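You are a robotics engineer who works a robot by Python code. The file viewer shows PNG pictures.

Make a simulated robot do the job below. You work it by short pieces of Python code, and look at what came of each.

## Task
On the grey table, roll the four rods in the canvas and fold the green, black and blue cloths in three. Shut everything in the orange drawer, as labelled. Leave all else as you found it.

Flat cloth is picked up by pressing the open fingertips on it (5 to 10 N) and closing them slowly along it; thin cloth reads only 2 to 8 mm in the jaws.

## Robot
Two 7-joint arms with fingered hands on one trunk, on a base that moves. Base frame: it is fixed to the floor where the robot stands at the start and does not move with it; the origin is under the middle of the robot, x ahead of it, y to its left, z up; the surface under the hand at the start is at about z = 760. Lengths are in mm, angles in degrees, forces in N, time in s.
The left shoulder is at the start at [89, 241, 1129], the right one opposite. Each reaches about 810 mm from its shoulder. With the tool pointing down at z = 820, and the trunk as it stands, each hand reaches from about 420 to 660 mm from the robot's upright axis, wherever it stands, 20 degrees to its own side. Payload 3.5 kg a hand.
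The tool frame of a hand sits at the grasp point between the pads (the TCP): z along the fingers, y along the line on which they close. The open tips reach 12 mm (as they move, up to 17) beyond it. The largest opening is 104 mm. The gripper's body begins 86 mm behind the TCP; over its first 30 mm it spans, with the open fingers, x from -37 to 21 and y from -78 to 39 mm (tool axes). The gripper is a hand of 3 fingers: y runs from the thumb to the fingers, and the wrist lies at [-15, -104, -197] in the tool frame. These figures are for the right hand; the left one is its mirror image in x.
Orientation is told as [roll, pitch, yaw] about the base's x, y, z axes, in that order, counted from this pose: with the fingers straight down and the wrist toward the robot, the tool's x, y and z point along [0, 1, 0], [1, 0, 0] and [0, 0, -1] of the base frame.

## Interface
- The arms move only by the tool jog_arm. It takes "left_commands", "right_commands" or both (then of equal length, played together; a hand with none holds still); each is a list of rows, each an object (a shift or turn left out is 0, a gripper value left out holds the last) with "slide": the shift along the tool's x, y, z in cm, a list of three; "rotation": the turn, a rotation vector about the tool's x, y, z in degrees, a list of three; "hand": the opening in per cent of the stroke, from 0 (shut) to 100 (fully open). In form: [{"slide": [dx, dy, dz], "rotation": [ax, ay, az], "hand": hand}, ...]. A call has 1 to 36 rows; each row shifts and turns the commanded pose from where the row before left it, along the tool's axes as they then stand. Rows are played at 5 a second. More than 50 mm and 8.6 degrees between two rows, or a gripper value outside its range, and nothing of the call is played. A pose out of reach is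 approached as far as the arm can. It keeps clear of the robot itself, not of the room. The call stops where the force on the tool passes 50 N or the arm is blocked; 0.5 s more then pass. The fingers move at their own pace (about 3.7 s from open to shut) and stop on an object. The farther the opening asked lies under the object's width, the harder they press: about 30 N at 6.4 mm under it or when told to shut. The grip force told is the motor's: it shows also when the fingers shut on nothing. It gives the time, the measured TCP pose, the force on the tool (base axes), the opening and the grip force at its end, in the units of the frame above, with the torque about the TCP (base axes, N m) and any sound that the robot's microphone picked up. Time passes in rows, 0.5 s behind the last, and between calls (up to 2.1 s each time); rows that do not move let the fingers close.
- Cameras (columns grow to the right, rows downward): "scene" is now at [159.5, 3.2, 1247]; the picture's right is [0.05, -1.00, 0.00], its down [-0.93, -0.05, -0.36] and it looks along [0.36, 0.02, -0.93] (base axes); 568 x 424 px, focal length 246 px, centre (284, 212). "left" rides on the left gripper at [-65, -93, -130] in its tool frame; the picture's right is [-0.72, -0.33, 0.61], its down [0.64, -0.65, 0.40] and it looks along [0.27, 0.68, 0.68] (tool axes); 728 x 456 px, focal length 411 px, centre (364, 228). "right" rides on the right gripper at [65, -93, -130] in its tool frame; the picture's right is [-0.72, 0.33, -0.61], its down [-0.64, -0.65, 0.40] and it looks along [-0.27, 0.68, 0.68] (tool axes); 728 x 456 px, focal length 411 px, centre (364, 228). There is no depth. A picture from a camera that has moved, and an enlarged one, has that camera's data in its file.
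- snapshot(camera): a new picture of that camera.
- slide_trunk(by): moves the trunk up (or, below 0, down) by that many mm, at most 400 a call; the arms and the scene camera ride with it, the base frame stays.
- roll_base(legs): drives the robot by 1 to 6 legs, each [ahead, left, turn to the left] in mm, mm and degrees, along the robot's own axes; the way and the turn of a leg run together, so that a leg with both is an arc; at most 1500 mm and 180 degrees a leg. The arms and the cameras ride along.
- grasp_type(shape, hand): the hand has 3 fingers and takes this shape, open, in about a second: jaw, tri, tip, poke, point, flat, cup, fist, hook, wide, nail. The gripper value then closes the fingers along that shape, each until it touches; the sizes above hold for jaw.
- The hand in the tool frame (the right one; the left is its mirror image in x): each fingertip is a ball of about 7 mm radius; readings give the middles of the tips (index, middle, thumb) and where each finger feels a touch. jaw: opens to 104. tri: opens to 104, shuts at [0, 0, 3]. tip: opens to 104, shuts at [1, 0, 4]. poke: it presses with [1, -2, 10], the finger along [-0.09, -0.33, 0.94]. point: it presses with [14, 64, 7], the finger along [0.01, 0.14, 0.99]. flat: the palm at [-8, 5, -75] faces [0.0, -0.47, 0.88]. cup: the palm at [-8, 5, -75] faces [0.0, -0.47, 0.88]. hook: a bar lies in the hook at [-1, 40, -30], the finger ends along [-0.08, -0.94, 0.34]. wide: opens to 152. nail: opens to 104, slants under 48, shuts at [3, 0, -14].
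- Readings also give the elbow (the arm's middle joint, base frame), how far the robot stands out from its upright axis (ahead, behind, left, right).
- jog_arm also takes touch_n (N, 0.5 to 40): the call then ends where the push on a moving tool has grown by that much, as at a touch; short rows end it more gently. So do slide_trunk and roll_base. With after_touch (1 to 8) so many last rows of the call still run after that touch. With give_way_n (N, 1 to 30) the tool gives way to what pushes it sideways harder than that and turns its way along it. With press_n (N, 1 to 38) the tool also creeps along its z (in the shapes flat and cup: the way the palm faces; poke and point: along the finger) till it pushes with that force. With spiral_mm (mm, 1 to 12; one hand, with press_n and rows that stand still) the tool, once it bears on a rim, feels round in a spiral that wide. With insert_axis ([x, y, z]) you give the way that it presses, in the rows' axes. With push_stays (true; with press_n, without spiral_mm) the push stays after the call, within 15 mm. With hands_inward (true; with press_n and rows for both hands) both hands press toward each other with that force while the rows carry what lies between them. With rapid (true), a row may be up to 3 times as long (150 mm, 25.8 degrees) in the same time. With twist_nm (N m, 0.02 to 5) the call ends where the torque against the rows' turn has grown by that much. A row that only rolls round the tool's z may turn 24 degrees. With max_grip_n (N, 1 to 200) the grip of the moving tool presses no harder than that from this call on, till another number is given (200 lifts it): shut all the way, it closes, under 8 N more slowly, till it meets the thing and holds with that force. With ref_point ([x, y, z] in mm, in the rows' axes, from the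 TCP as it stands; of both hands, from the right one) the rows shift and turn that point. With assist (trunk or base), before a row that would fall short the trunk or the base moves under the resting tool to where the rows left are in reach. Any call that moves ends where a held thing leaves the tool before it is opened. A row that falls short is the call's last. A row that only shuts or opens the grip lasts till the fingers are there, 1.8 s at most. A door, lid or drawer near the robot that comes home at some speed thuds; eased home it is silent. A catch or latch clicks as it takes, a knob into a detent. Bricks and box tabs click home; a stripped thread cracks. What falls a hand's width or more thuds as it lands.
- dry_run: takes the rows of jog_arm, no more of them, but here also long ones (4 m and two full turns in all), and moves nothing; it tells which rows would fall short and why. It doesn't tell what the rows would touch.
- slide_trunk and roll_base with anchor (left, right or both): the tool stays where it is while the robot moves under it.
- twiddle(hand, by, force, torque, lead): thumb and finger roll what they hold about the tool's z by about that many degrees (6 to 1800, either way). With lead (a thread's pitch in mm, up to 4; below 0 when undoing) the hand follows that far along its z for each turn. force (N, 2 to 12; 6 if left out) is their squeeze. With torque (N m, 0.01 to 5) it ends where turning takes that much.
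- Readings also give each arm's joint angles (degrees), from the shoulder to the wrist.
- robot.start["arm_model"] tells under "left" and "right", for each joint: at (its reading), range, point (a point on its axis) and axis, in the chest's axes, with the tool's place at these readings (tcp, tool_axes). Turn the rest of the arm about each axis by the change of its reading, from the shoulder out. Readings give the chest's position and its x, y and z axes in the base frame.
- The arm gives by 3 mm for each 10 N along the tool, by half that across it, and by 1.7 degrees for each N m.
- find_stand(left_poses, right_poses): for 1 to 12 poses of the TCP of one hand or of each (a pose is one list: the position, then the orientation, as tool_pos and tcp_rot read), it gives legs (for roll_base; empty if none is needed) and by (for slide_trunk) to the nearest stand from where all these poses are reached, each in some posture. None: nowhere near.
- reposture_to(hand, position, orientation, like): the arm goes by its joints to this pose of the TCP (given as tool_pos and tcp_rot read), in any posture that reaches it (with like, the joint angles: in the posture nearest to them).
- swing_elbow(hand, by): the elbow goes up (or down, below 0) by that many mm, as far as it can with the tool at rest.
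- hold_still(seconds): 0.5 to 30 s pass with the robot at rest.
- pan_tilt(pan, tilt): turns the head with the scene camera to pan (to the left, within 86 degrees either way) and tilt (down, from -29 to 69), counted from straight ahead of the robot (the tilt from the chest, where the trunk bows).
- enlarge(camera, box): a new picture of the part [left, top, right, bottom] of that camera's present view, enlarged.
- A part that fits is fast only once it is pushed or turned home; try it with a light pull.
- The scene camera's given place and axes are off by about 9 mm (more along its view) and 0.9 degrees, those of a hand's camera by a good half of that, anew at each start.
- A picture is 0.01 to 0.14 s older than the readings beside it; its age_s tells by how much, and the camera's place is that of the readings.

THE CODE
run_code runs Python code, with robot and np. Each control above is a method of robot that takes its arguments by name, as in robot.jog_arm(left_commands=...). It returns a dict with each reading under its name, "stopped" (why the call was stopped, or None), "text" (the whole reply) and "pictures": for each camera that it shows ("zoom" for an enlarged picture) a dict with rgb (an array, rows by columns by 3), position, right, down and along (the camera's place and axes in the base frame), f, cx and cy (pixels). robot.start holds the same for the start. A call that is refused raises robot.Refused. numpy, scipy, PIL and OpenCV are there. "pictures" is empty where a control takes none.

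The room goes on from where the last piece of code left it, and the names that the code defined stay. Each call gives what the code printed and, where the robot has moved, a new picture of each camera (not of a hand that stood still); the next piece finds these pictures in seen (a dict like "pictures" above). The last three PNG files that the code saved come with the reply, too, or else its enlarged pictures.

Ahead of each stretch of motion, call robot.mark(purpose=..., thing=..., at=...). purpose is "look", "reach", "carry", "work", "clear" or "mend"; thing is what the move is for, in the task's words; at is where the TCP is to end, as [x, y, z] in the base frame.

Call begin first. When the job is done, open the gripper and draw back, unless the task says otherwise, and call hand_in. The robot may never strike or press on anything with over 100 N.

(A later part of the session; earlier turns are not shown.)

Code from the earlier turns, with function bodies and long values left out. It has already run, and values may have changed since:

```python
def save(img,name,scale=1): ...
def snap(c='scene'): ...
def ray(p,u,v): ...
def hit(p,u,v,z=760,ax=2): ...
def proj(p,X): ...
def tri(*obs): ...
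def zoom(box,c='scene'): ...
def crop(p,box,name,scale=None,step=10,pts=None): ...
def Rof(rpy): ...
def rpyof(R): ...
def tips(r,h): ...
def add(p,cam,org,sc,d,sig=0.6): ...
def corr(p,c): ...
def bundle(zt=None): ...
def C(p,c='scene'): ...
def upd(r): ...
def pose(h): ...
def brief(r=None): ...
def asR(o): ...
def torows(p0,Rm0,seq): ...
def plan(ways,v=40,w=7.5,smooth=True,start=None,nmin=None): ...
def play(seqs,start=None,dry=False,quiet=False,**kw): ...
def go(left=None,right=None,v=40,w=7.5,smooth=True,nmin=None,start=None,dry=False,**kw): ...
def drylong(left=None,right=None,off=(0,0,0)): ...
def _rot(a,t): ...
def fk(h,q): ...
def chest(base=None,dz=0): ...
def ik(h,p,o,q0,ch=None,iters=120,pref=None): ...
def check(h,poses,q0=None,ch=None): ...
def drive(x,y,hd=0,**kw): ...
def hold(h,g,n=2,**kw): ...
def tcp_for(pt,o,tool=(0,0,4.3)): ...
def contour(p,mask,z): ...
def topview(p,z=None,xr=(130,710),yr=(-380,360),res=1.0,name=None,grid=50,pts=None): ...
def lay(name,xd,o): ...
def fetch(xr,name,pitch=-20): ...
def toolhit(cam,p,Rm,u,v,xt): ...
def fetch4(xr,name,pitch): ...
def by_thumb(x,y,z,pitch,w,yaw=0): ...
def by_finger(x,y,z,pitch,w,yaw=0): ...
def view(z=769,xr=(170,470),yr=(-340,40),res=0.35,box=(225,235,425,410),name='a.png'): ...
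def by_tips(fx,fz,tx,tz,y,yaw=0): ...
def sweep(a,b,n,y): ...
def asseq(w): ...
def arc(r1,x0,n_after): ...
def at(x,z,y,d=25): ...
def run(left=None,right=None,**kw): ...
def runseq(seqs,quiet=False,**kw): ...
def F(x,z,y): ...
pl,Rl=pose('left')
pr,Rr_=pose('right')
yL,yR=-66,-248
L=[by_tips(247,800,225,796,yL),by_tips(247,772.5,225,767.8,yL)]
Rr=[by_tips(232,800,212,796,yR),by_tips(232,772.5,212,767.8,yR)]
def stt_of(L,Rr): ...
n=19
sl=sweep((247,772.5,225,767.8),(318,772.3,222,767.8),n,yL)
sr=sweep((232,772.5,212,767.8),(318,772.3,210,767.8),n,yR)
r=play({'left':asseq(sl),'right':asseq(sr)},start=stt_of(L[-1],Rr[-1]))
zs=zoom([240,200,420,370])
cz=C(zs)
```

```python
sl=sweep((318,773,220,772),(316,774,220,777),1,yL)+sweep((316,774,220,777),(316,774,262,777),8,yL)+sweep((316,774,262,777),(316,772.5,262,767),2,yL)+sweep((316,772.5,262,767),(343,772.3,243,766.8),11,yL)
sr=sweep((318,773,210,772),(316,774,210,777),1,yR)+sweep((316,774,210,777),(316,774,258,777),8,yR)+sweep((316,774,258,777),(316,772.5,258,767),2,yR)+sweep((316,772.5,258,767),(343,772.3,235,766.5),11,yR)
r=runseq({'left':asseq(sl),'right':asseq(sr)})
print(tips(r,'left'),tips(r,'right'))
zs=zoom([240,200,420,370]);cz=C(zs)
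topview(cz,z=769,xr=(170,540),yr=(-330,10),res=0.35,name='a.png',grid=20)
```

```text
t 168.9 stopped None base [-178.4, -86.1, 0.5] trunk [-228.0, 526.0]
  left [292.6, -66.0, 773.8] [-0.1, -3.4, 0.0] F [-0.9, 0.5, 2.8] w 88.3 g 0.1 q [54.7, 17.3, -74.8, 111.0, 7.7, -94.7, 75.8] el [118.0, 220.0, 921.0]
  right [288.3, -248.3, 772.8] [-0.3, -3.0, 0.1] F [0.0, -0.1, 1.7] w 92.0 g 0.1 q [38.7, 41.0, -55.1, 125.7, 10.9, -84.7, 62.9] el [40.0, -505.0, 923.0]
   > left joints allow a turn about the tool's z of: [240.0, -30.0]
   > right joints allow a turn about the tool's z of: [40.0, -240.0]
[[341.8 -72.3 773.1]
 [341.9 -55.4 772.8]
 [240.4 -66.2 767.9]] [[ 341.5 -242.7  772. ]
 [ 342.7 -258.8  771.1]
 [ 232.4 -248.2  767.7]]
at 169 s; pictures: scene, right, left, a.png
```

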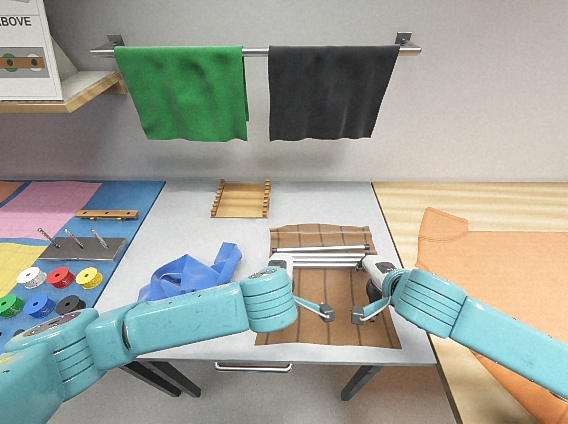

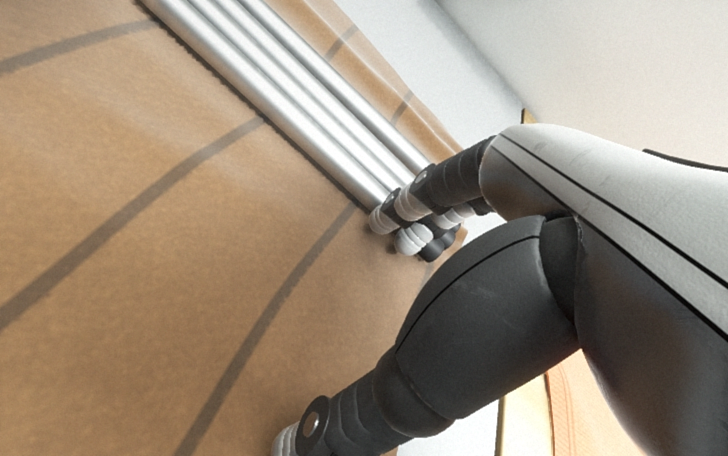

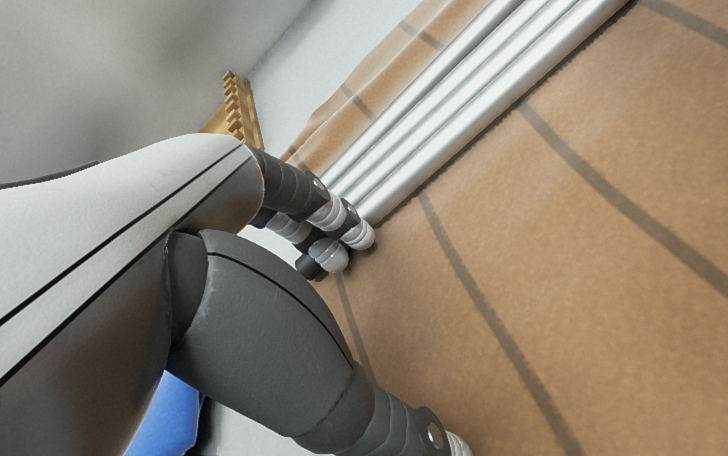

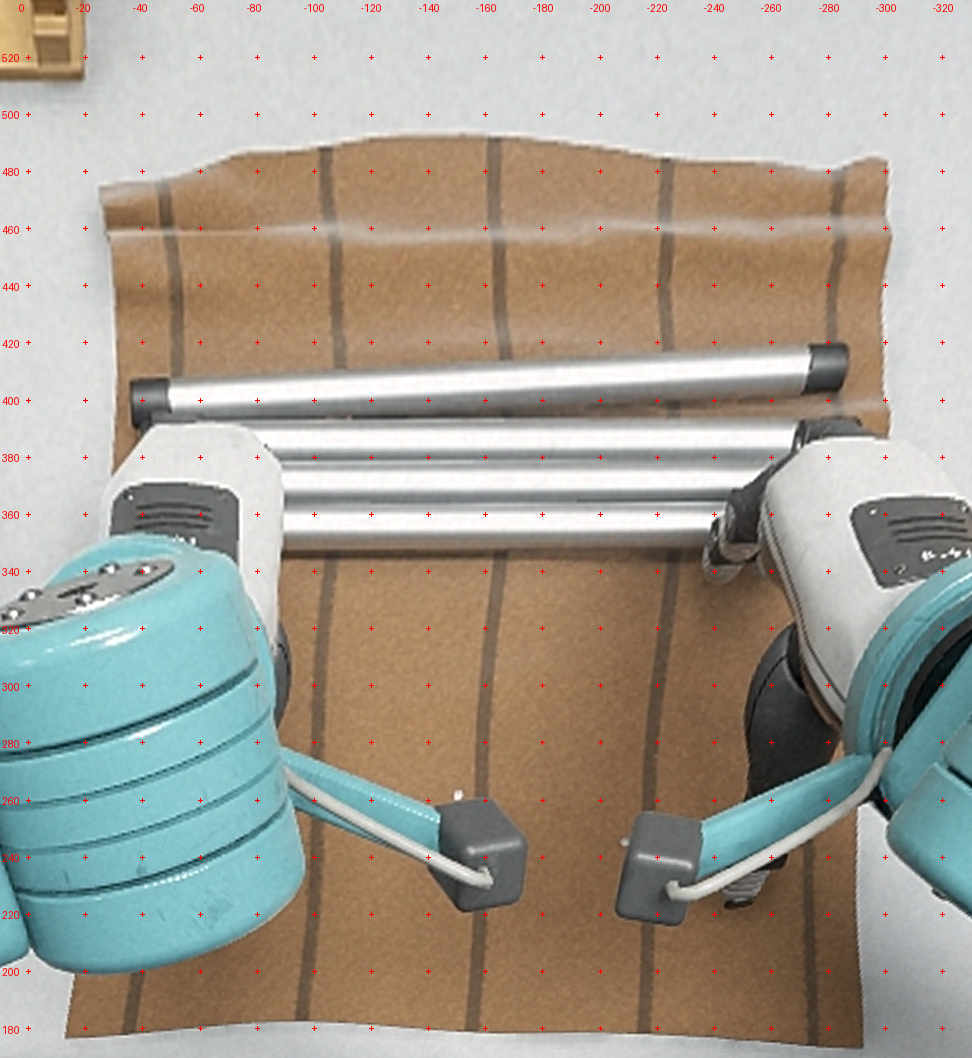

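```python
robot.mark(purpose='reach',thing='far edge of the canvas',at=[453,-62,772])
yL,yR=-64,-250
r=run(left=[by_tips(338,792,242,790,yL),by_tips(470,800,410,800,yL),by_tips(480,790,425,790,yL),by_tips(480,771,425,770.6,yL)],
      right=[by_tips(338,792,236,790,yR),by_tips(472,800,412,800,yR),by_tips(481,790,428,790,yR),by_tips(481,771,428,770.6,yR)],v=[10,20,10,7],nmin=[2,9,2,1],quiet=True,max_grip_n=12)
rows=[{} for _ in range(5)]
r=upd(robot.jog_arm(left_commands=rows,right_commands=rows,press_n=9));brief()
print(tips(r,'left'),tips(r,'right'))
```

```text
t 174.3 stopped None base [-178.3, -86.1, 0.5] trunk [-228.0, 526.0]
  left [454.2, -64.4, 771.4] [-0.4, -1.5, -0.1] F [-0.4, 0.5, 8.5] w 31.4 g 1.4 q [66.7, 6.7, -67.0, 69.6, 19.8, -70.9, 59.2] el [165.0, 166.0, 969.0]
  right [455.9, -249.6, 771.3] [0.5, -1.3, -0.1] F [-1.3, -0.2, 8.0] w 35.5 g 4.2 q [56.7, 25.9, -51.7, 83.9, 23.4, -69.2, 45.1] el [126.0, -436.0, 946.0]
   > left_mean force: [-0.39, 0.29, 6.19]
   > left_touch: [-, -, [-4.7, -21.0, 11.0]]
   > right_mean force: [-0.34, -0.13, 6.98]
   > right_touch: [-, -, [4.4, -24.3, 11.2]]
   > left joints allow a turn about the tool's z of: [80.0, -50.0]
   > right joints allow a turn about the tool's z of: [90.0, -90.0]
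[[474.6 -70.3 768.7]
 [477.7 -52.9 769.1]
 [436.1 -64.5 769.1]] [[ 476.9 -244.1  768.2]
 [ 480.  -260.9  769.5]
 [ 434.5 -251.2  769.1]]
at 174 s; pictures: scene, right, left
```

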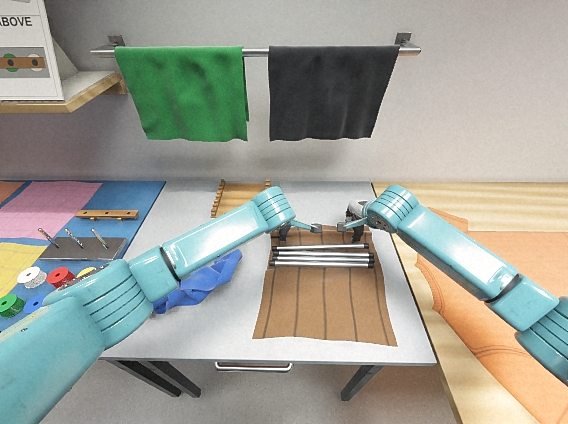

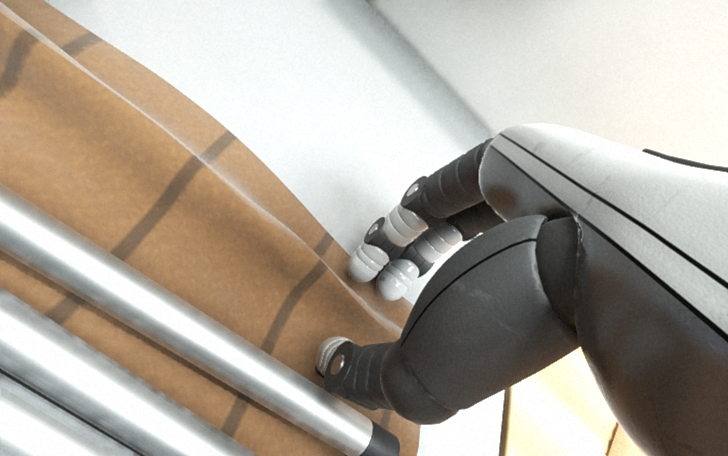

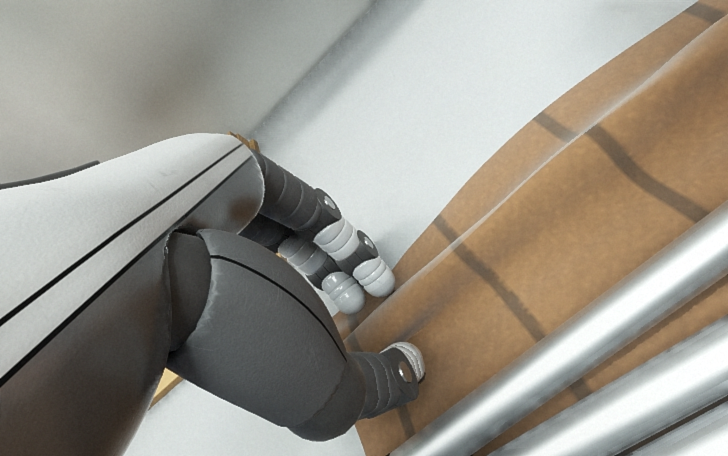

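```python
robot.mark(purpose='work',thing='far edge of the canvas',at=[465,-64,771])
rows=[{'hand':float(w/1.04),'slide':[0,0.2,0]} for w in(26,21,16,11,6)]+[{'hand':0},{},{}]
r=upd(robot.jog_arm(left_commands=rows,right_commands=rows,press_n=8,max_grip_n=12));brief()
print(r['left_fingertips'],r['right_fingertips'])
zr=zoom([240,210,460,410],'right');zl=zoom([280,210,500,410],'left')
```

```text
t 176.4 stopped None base [-178.3, -86.1, 0.5] trunk [-228.0, 526.0]
  left [463.7, -64.1, 769.9] [-0.4, -1.6, 0.0] F [-1.7, 0.4, 8.4] w 13.1 g 12.1 q [67.4, 5.5, -66.7, 66.1, 20.1, -69.0, 58.1] el [167.0, 160.0, 972.0]
  right [466.2, -249.6, 769.9] [0.5, -1.9, -0.1] F [-1.7, 0.1, 8.6] w 12.0 g 12.2 q [57.5, 24.8, -51.7, 80.9, 23.2, -67.4, 44.2] el [130.0, -430.0, 948.0]
   > left_mean force: [-1.62, 0.6, 7.4]
   > right_mean force: [-1.28, 0.08, 7.84]
   > left joints allow a turn about the tool's z of: [70.0, -50.0]
   > right joints allow a turn about the tool's z of: [80.0, -80.0]
[[-6.3, 7.4, 2.4], [10.7, 8.3, 0.2], [-1.1, -6.4, -0.1]] [[5.8, 6.8, 1.5], [-10.9, 8.0, 1.6], [1.6, -5.6, 0.4]]
at 176 s; pictures: scene, right, left, 178_zoom.png, 179_zoom.png
```

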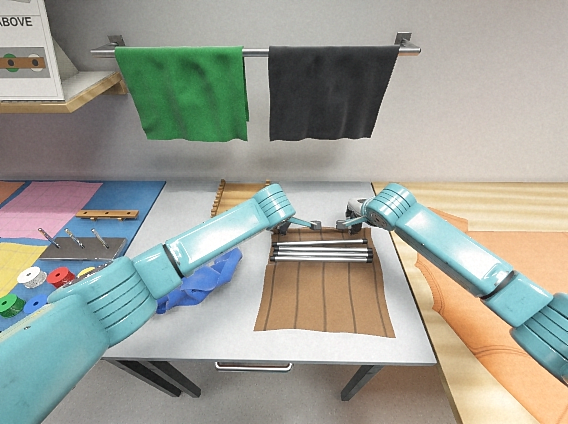

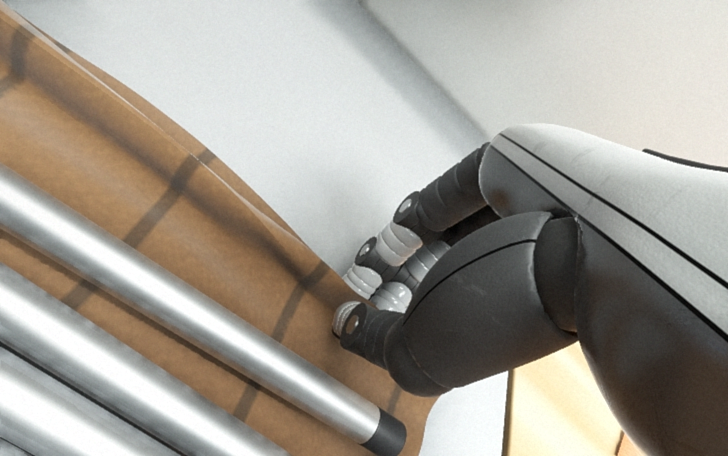

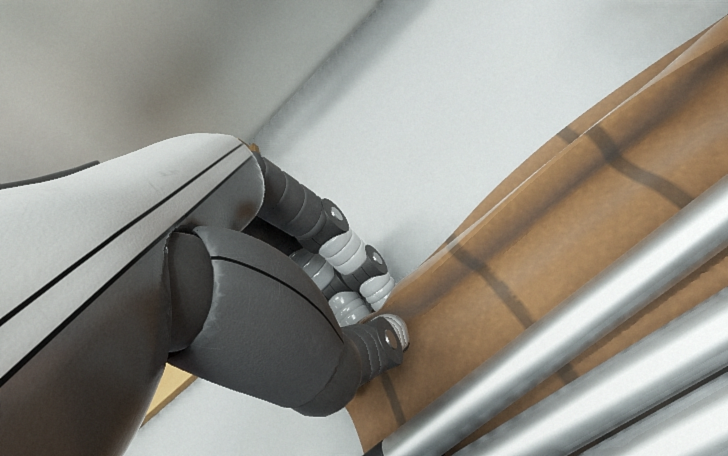

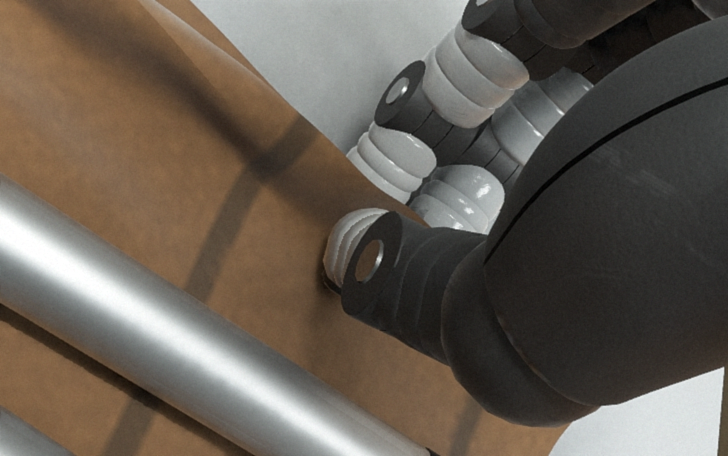

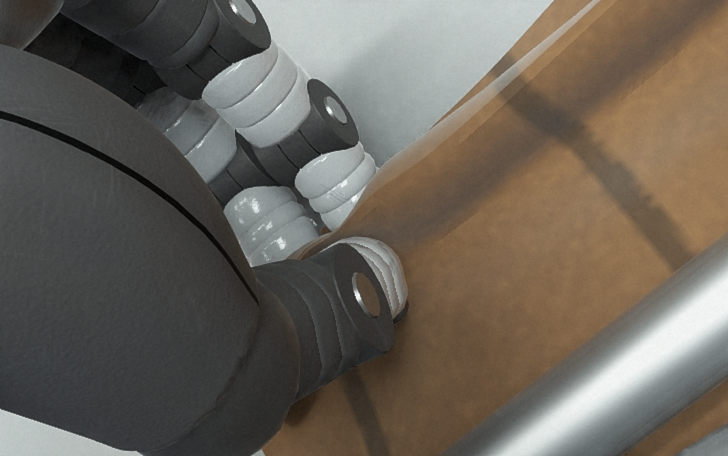

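```python
robot.mark(purpose='work',thing='canvas flap over the rods',at=[345,-64,787])
def W(y): return [([464,y,784],[0,-3,0],None),([452,y,799],[0,-12,0],None),([410,y,800],[0,-28,0],None),([370,y,794],[0,-38,0],None)]
r=run(left=W(yL),right=W(yR),v=[6,8,9,7],w=5)
zs=zoom([240,200,420,370]);cz=C(zs)
topview(cz,z=769,xr=(190,500),yr=(-330,10),res=0.35,name='a.png',grid=20)
```

```text
t 180.7 stopped None base [-178.3, -86.1, 0.5] trunk [-228.0, 526.0]
  left [370.1, -64.0, 788.9] [0.2, -37.4, -0.3] F [0.7, 0.1, -0.5] w 6.7 g 11.9 q [50.6, 17.8, -82.5, 101.4, -32.7, -80.2, 87.3] el [100.0, 222.0, 905.0]
  right [370.7, -251.0, 788.5] [0.0, -37.5, 0.0] F [0.2, 1.0, -0.8] w 4.9 g 11.8 q [26.6, 37.1, -52.2, 114.7, -35.0, -58.4, 76.4] el [-2.0, -489.0, 890.0]
   > left joints allow a turn about the tool's z of: [110.0, -80.0]
   > right joints allow a turn about the tool's z of: [100.0, -100.0]
at 181 s; pictures: scene, right, left, a.png
```

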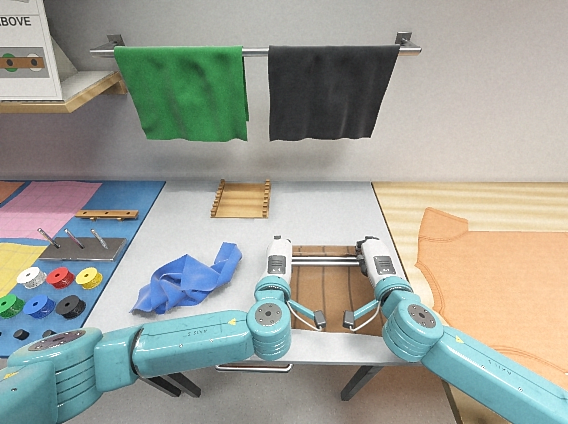

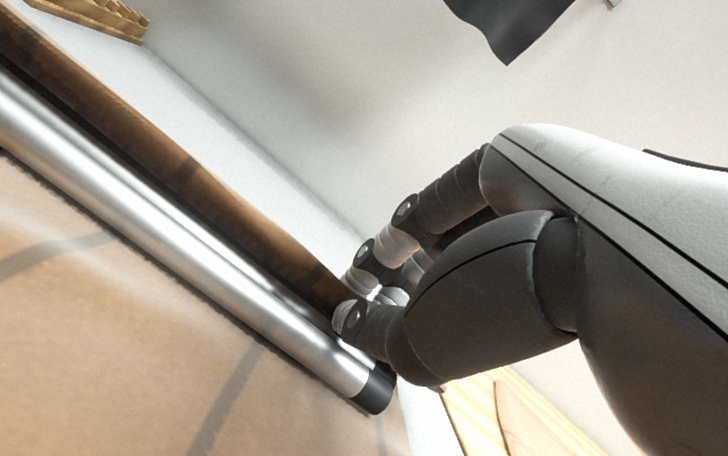

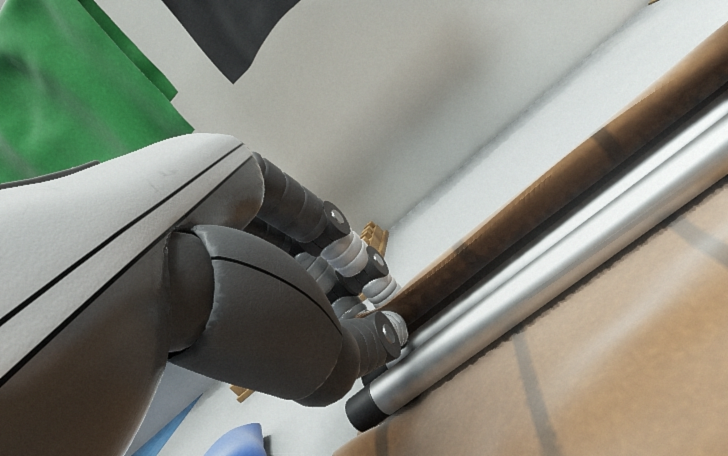

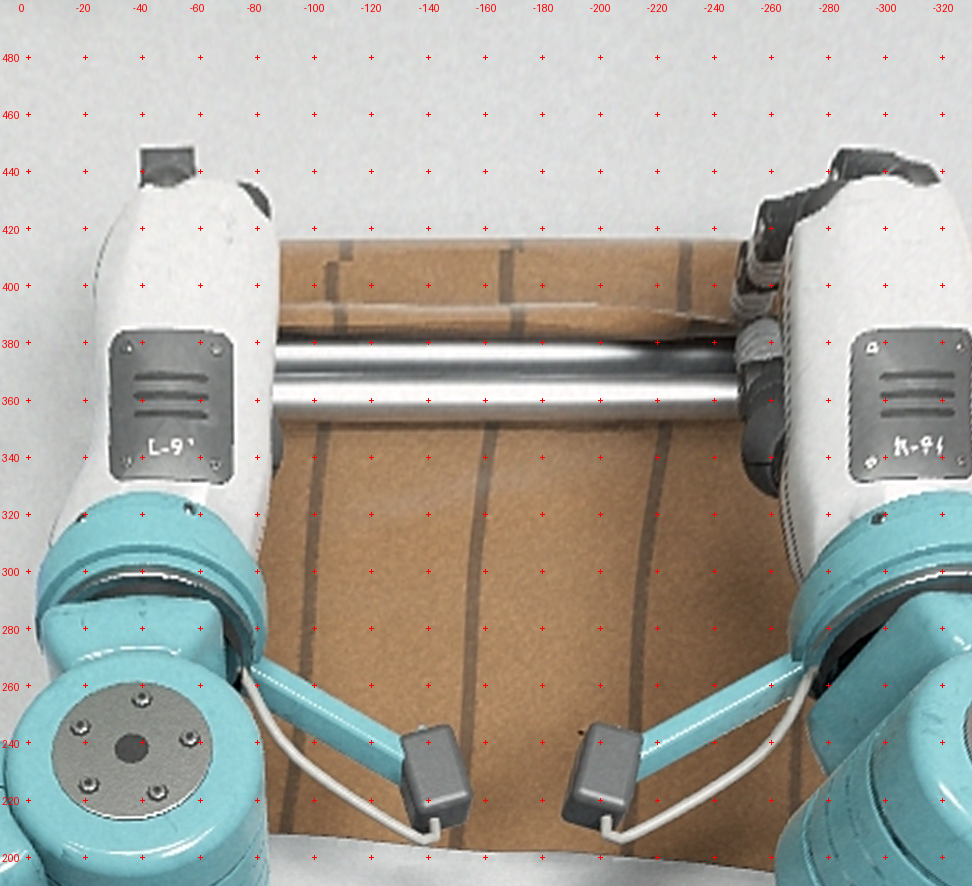

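```python
def W(y): return [([366,y,793],[0,-38,0],None),([330,y,792],[0,-40,0],None),([308,y,785],[0,-40,0],None)]
r=run(left=W(yL),right=W(yR),v=[4,7,6],w=5)
zs=zoom([240,215,420,370]);cz=C(zs)
topview(cz,z=769,xr=(170,440),yr=(-330,10),res=0.35,name='a.png',grid=20)
```

```text
t 183.3 stopped None base [-178.3, -86.1, 0.5] trunk [-228.0, 526.0]
  left [307.4, -64.2, 785.2] [0.1, -40.0, 0.1] F [0.5, 0.8, -1.1] w 6.7 g 12.1 q [44.8, 19.1, -87.5, 109.3, -42.4, -88.3, 88.0] el [73.0, 228.0, 886.0]
  right [307.8, -249.9, 785.0] [0.0, -40.2, 0.0] F [0.3, 0.2, -1.0] w 4.9 g 12.1 q [16.6, 40.3, -54.1, 122.9, -47.7, -61.9, 81.5] el [-46.0, -503.0, 887.0]
   > left joints allow a turn about the tool's z of: [130.0, -80.0]
   > right joints allow a turn about the tool's z of: [90.0, -310.0]
at 183 s; pictures: scene, right, left, a.png
```

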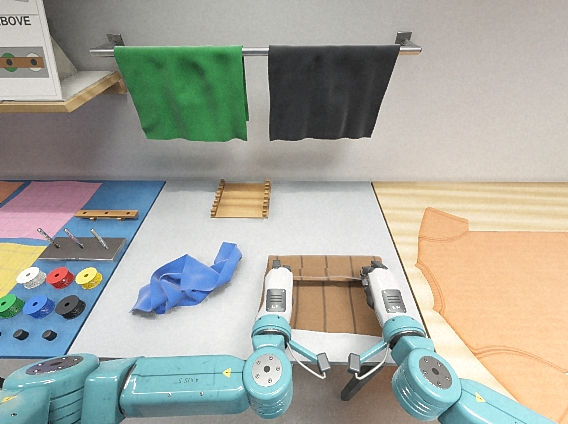

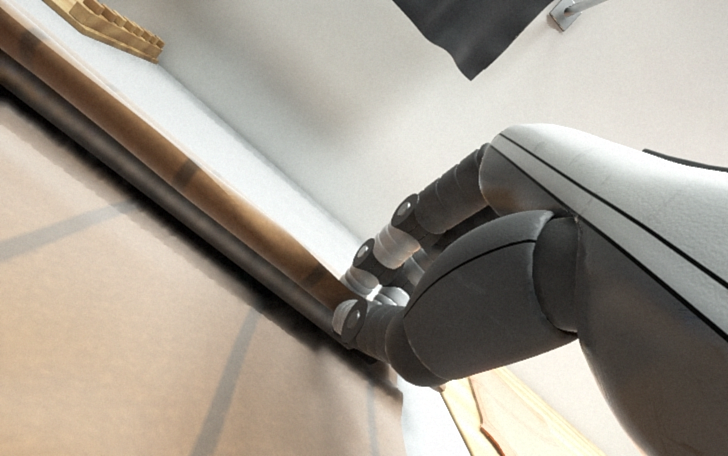

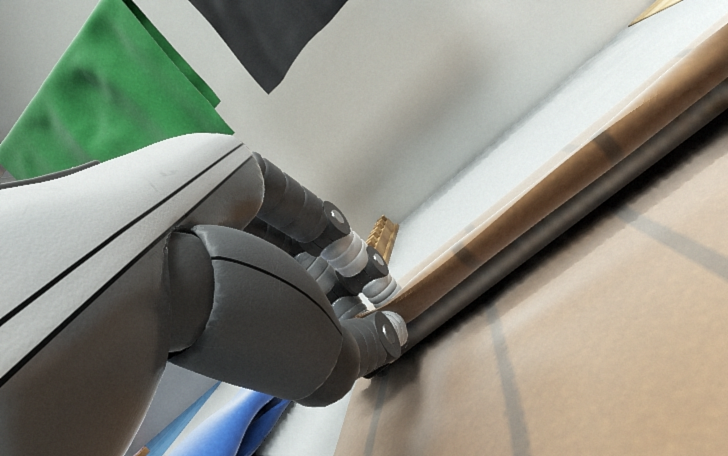

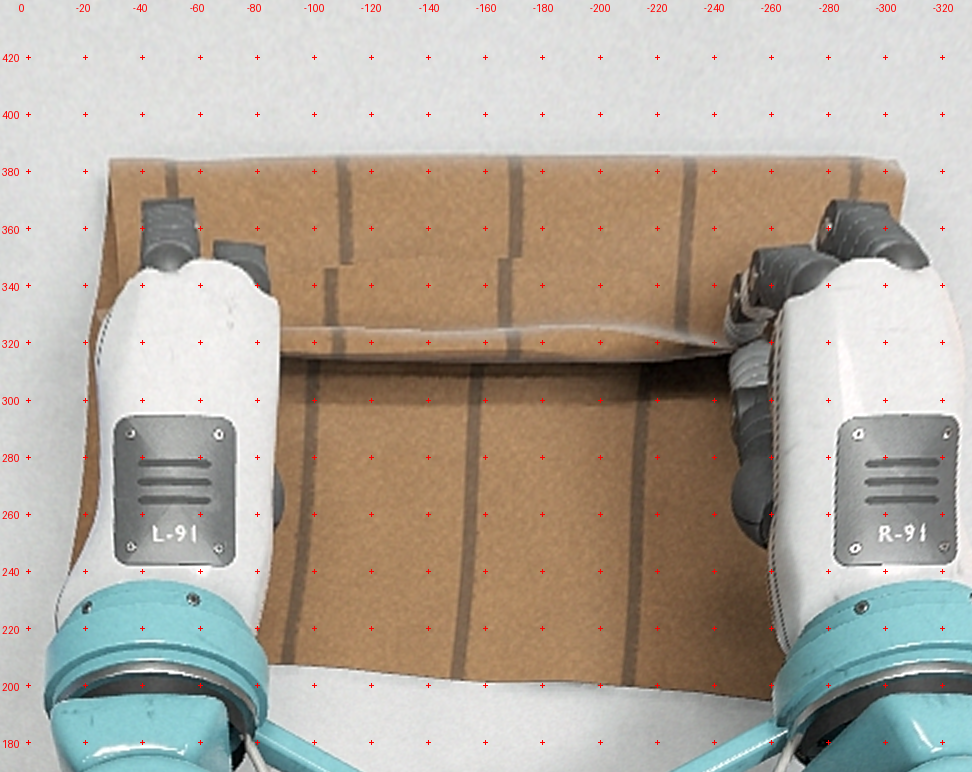

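```python
o=[0,-40,0]
def W(y): return [([309,y,787],o,18),([284,y,786],o,22),([280,y,808],[0,-25,0],40),([330,y,806],[0,-2,0],66)]
r=run(left=W(yL),right=W(yR),v=[3,8,12,14],nmin=[3,3,2,6],smooth=False)
zs=zoom([240,215,420,370]);cz=C(zs)
topview(cz,z=769,xr=(170,440),yr=(-330,10),res=0.35,name='a.png',grid=20)
```

```text
t 186.8 stopped None base [-178.3, -86.1, 0.5] trunk [-228.0, 526.0]
  left [330.4, -64.0, 805.4] [0.1, -2.1, 0.1] F [-0.6, 0.1, 0.0] w 64.8 g 0.2 q [53.8, 13.2, -63.1, 106.3, 9.3, -96.0, 64.2] el [122.0, 201.0, 919.0]
  right [330.0, -249.8, 805.4] [-0.4, -2.1, 0.1] F [-0.3, 0.0, 0.1] w 63.8 g 0.0 q [40.8, 34.3, -44.8, 120.2, 16.0, -88.8, 51.9] el [60.0, -478.0, 914.0]
   > left joints allow a turn about the tool's z of: [180.0, -30.0]
   > right joints allow a turn about the tool's z of: [40.0, -230.0]
at 187 s; pictures: scene, right, left, a.png
```

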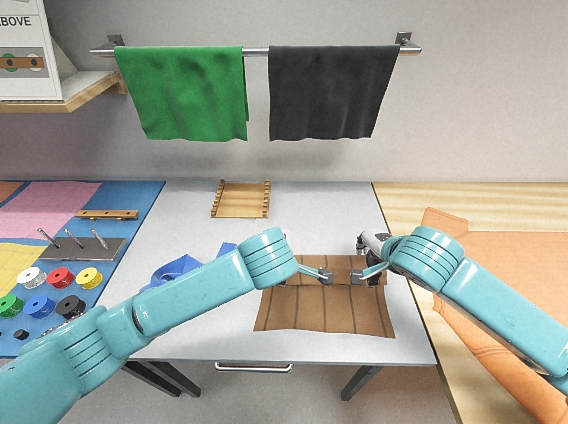

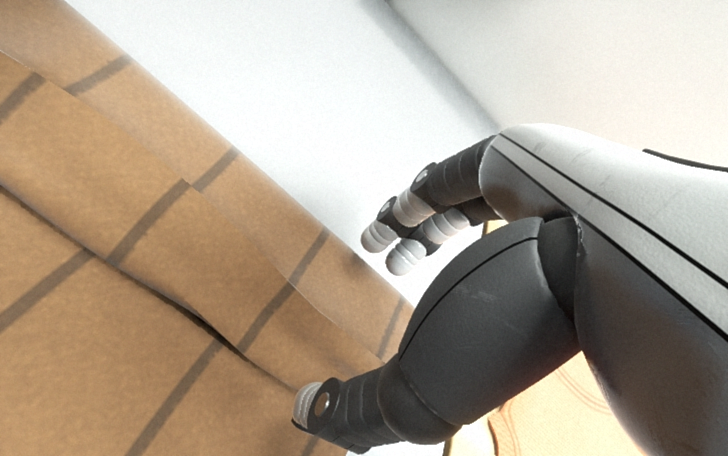

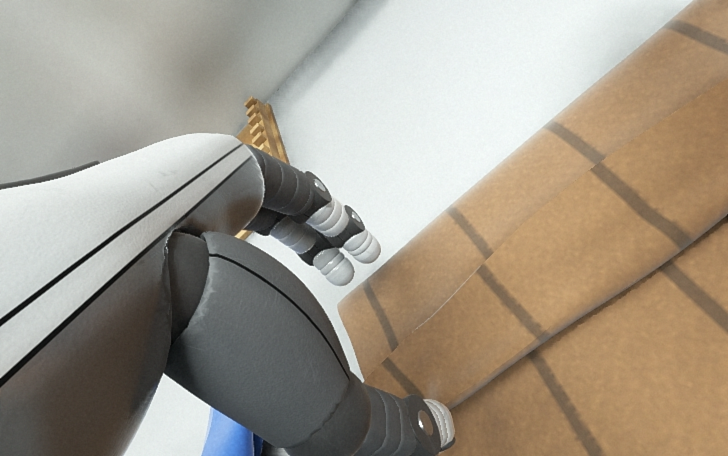

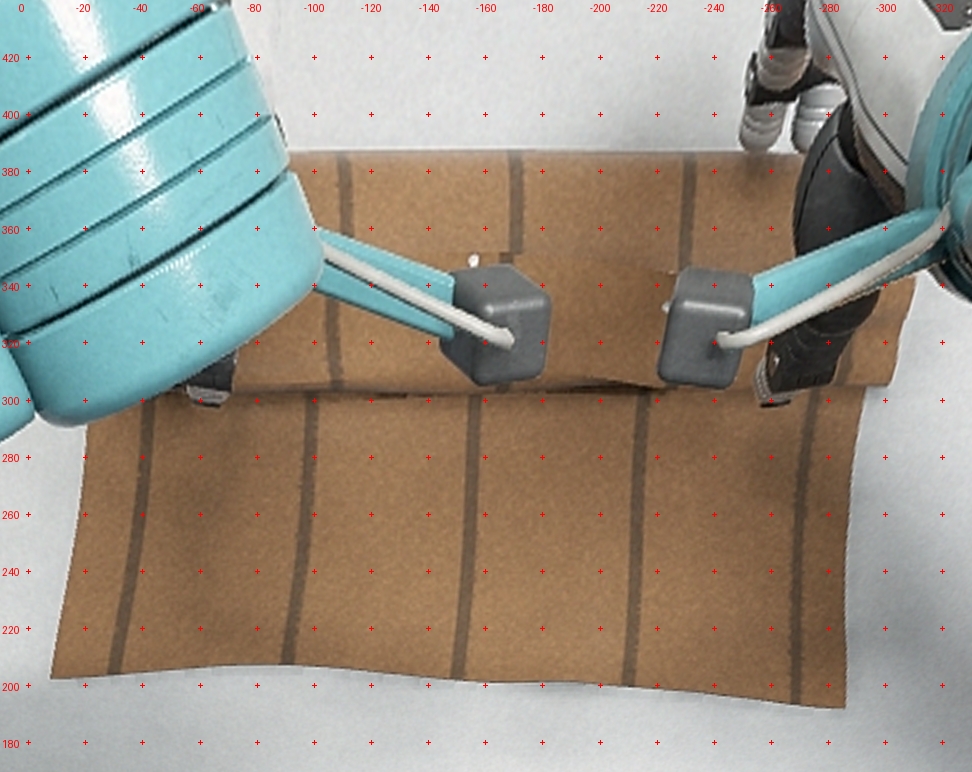

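```python
robot.mark(purpose='mend',thing='open the far flap of the canvas',at=[490,-62,786])
yL,yR=-62,-258
def W(y): return [at(308,800,y,40),at(306,782.7,y,40),at(490,782.3,y,40),at(492,800,y,40)]
r=run(left=W(yL),right=W(yR),v=[15,7,10,10],nmin=[7,1,1,1],smooth=False,max_grip_n=6)
zs=zoom([240,195,420,370]);cz=C(zs)
topview(cz,z=769,xr=(170,560),yr=(-330,10),res=0.38,name='a.png',grid=20)
```

```text
t 193.2 stopped None base [-178.3, -86.1, 0.5] trunk [-228.0, 526.0]
  left [492.8, -61.7, 803.4] [0.0, -0.7, 0.1] F [-0.4, 0.0, -1.0] w 24.5 g 0.1 q [69.9, 1.0, -57.7, 58.9, 19.4, -70.6, 48.9] el [176.0, 138.0, 986.0]
  right [493.0, -258.3, 801.9] [0.2, -0.7, 0.1] F [-0.1, -0.2, -0.5] w 23.2 g 0.0 q [60.3, 20.5, -43.7, 75.4, 24.0, -71.2, 35.0] el [146.0, -411.0, 956.0]
   > left joints allow a turn about the tool's z of: [60.0, -40.0]
   > right joints allow a turn about the tool's z of: [70.0, -70.0]
at 193 s; pictures: scene, right, left, a.png
```

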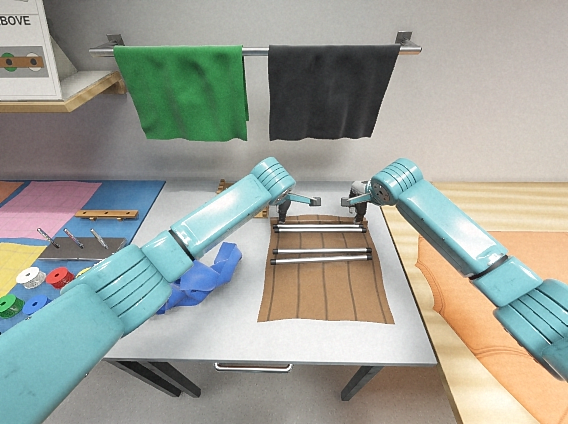

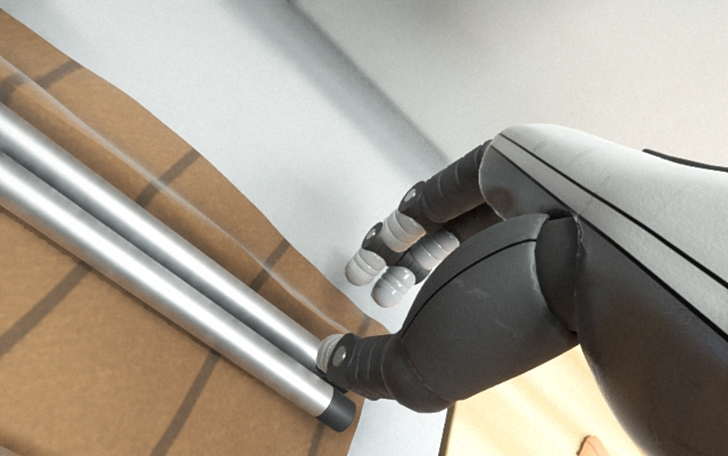

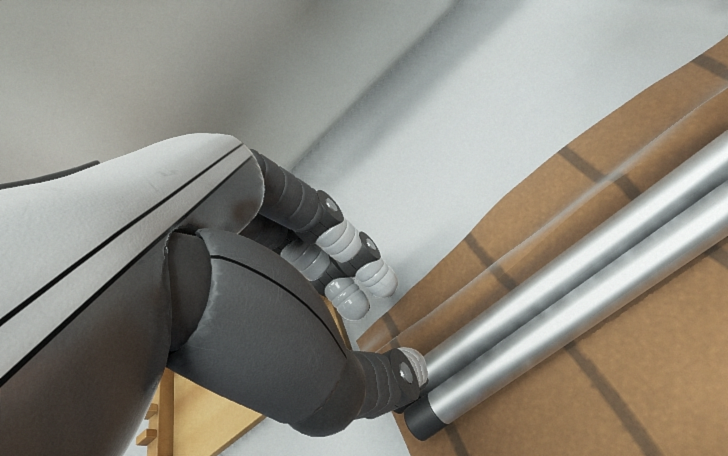

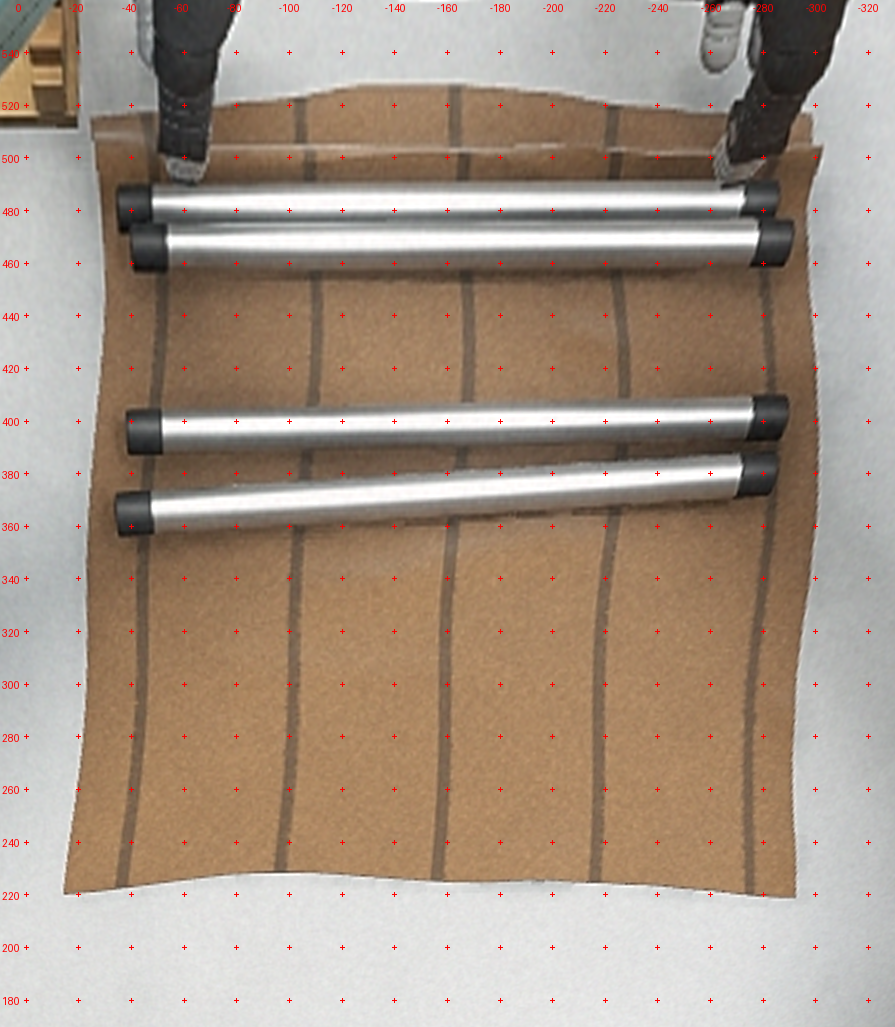

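```python
robot.mark(purpose='mend',thing='gather the four rods',at=[440,-62,773])
yL,yR=-64,-254
L=[by_tips(513,792,495,795,yL),by_tips(513,767.5,495,772,yL)];Rr=[by_tips(512,792,495,795,yR),by_tips(512,767.5,495,772,yR)]
r=run(left=L,right=Rr,v=[10,6],nmin=[5,1],smooth=False)
sl=sweep((513,767.2,495,772),(514,766.3,400,772.3),21,yL);sr=sweep((512,767.2,495,772),(513,766.3,400,772.3),21,yR)
r=play({'left':asseq(sl),'right':asseq(sr)},start=stt_of(L[-1],Rr[-1]))
print(tips(r,'left'),tips(r,'right'))
zs=zoom([240,195,420,370]);cz=C(zs)
topview(cz,z=769,xr=(170,560),yr=(-330,10),res=0.38,name='a.png',grid=20)
```

```text
t 195.4 stopped None base [-178.3, -86.1, 0.5] trunk [-228.0, 526.0]
  left [503.2, -62.9, 779.2] [-0.1, 10.6, -0.2] F [0.3, 0.0, 0.3] w 3.6 g 0.1 q [84.5, -17.9, -59.6, 6.8, 40.5, -54.5, 28.9] el [182.0, 41.0, 1066.0]
  right [504.4, -253.0, 774.4] [0.3, 13.1, 0.2] F [0.6, 0.1, 0.6] w 0.9 g 0.1 q [70.4, 10.0, -43.6, 46.0, 32.2, -70.9, 23.2] el [181.0, -357.0, 996.0]
   > left hand out of reach, approached as far as the arm can: row 9 (row 9: the arm is stretched; short by 7.0 mm and 1.0 degrees)
   > left joints allow a turn about the tool's z of: [20.0, 0.0]
   > right joints allow a turn about the tool's z of: [40.0, -30.0]
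t 200.0 stopped None base [-178.3, -86.1, 0.5] trunk [-228.0, 526.0]
  left [456.1, -63.1, 778.0] [0.0, 1.0, -0.1] F [0.3, 0.3, -0.3] w 97.7 g 0.0 q [71.7, 7.2, -72.1, 67.9, 27.2, -71.0, 60.5] el [177.0, 168.0, 989.0]
  right [457.1, -254.0, 774.4] [-0.1, 2.7, -0.4] F [-0.1, -0.4, 2.6] w 95.8 g 0.1 q [55.4, 21.7, -44.0, 80.9, 23.1, -74.5, 37.7] el [128.0, -418.0, 938.0]
   > left joints allow a turn about the tool's z of: [80.0, -50.0]
   > right joints allow a turn about the tool's z of: [80.0, -80.0]
[[508.8 -67.8 771.9]
 [512.1 -51.2 773.6]
 [399.5 -62.6 777.4]] [[ 513.1 -248.4  768.8]
 [ 515.8 -265.9  768. ]
 [ 401.  -254.1  775.8]]
at 200 s; pictures: scene, right, left, a.png
```

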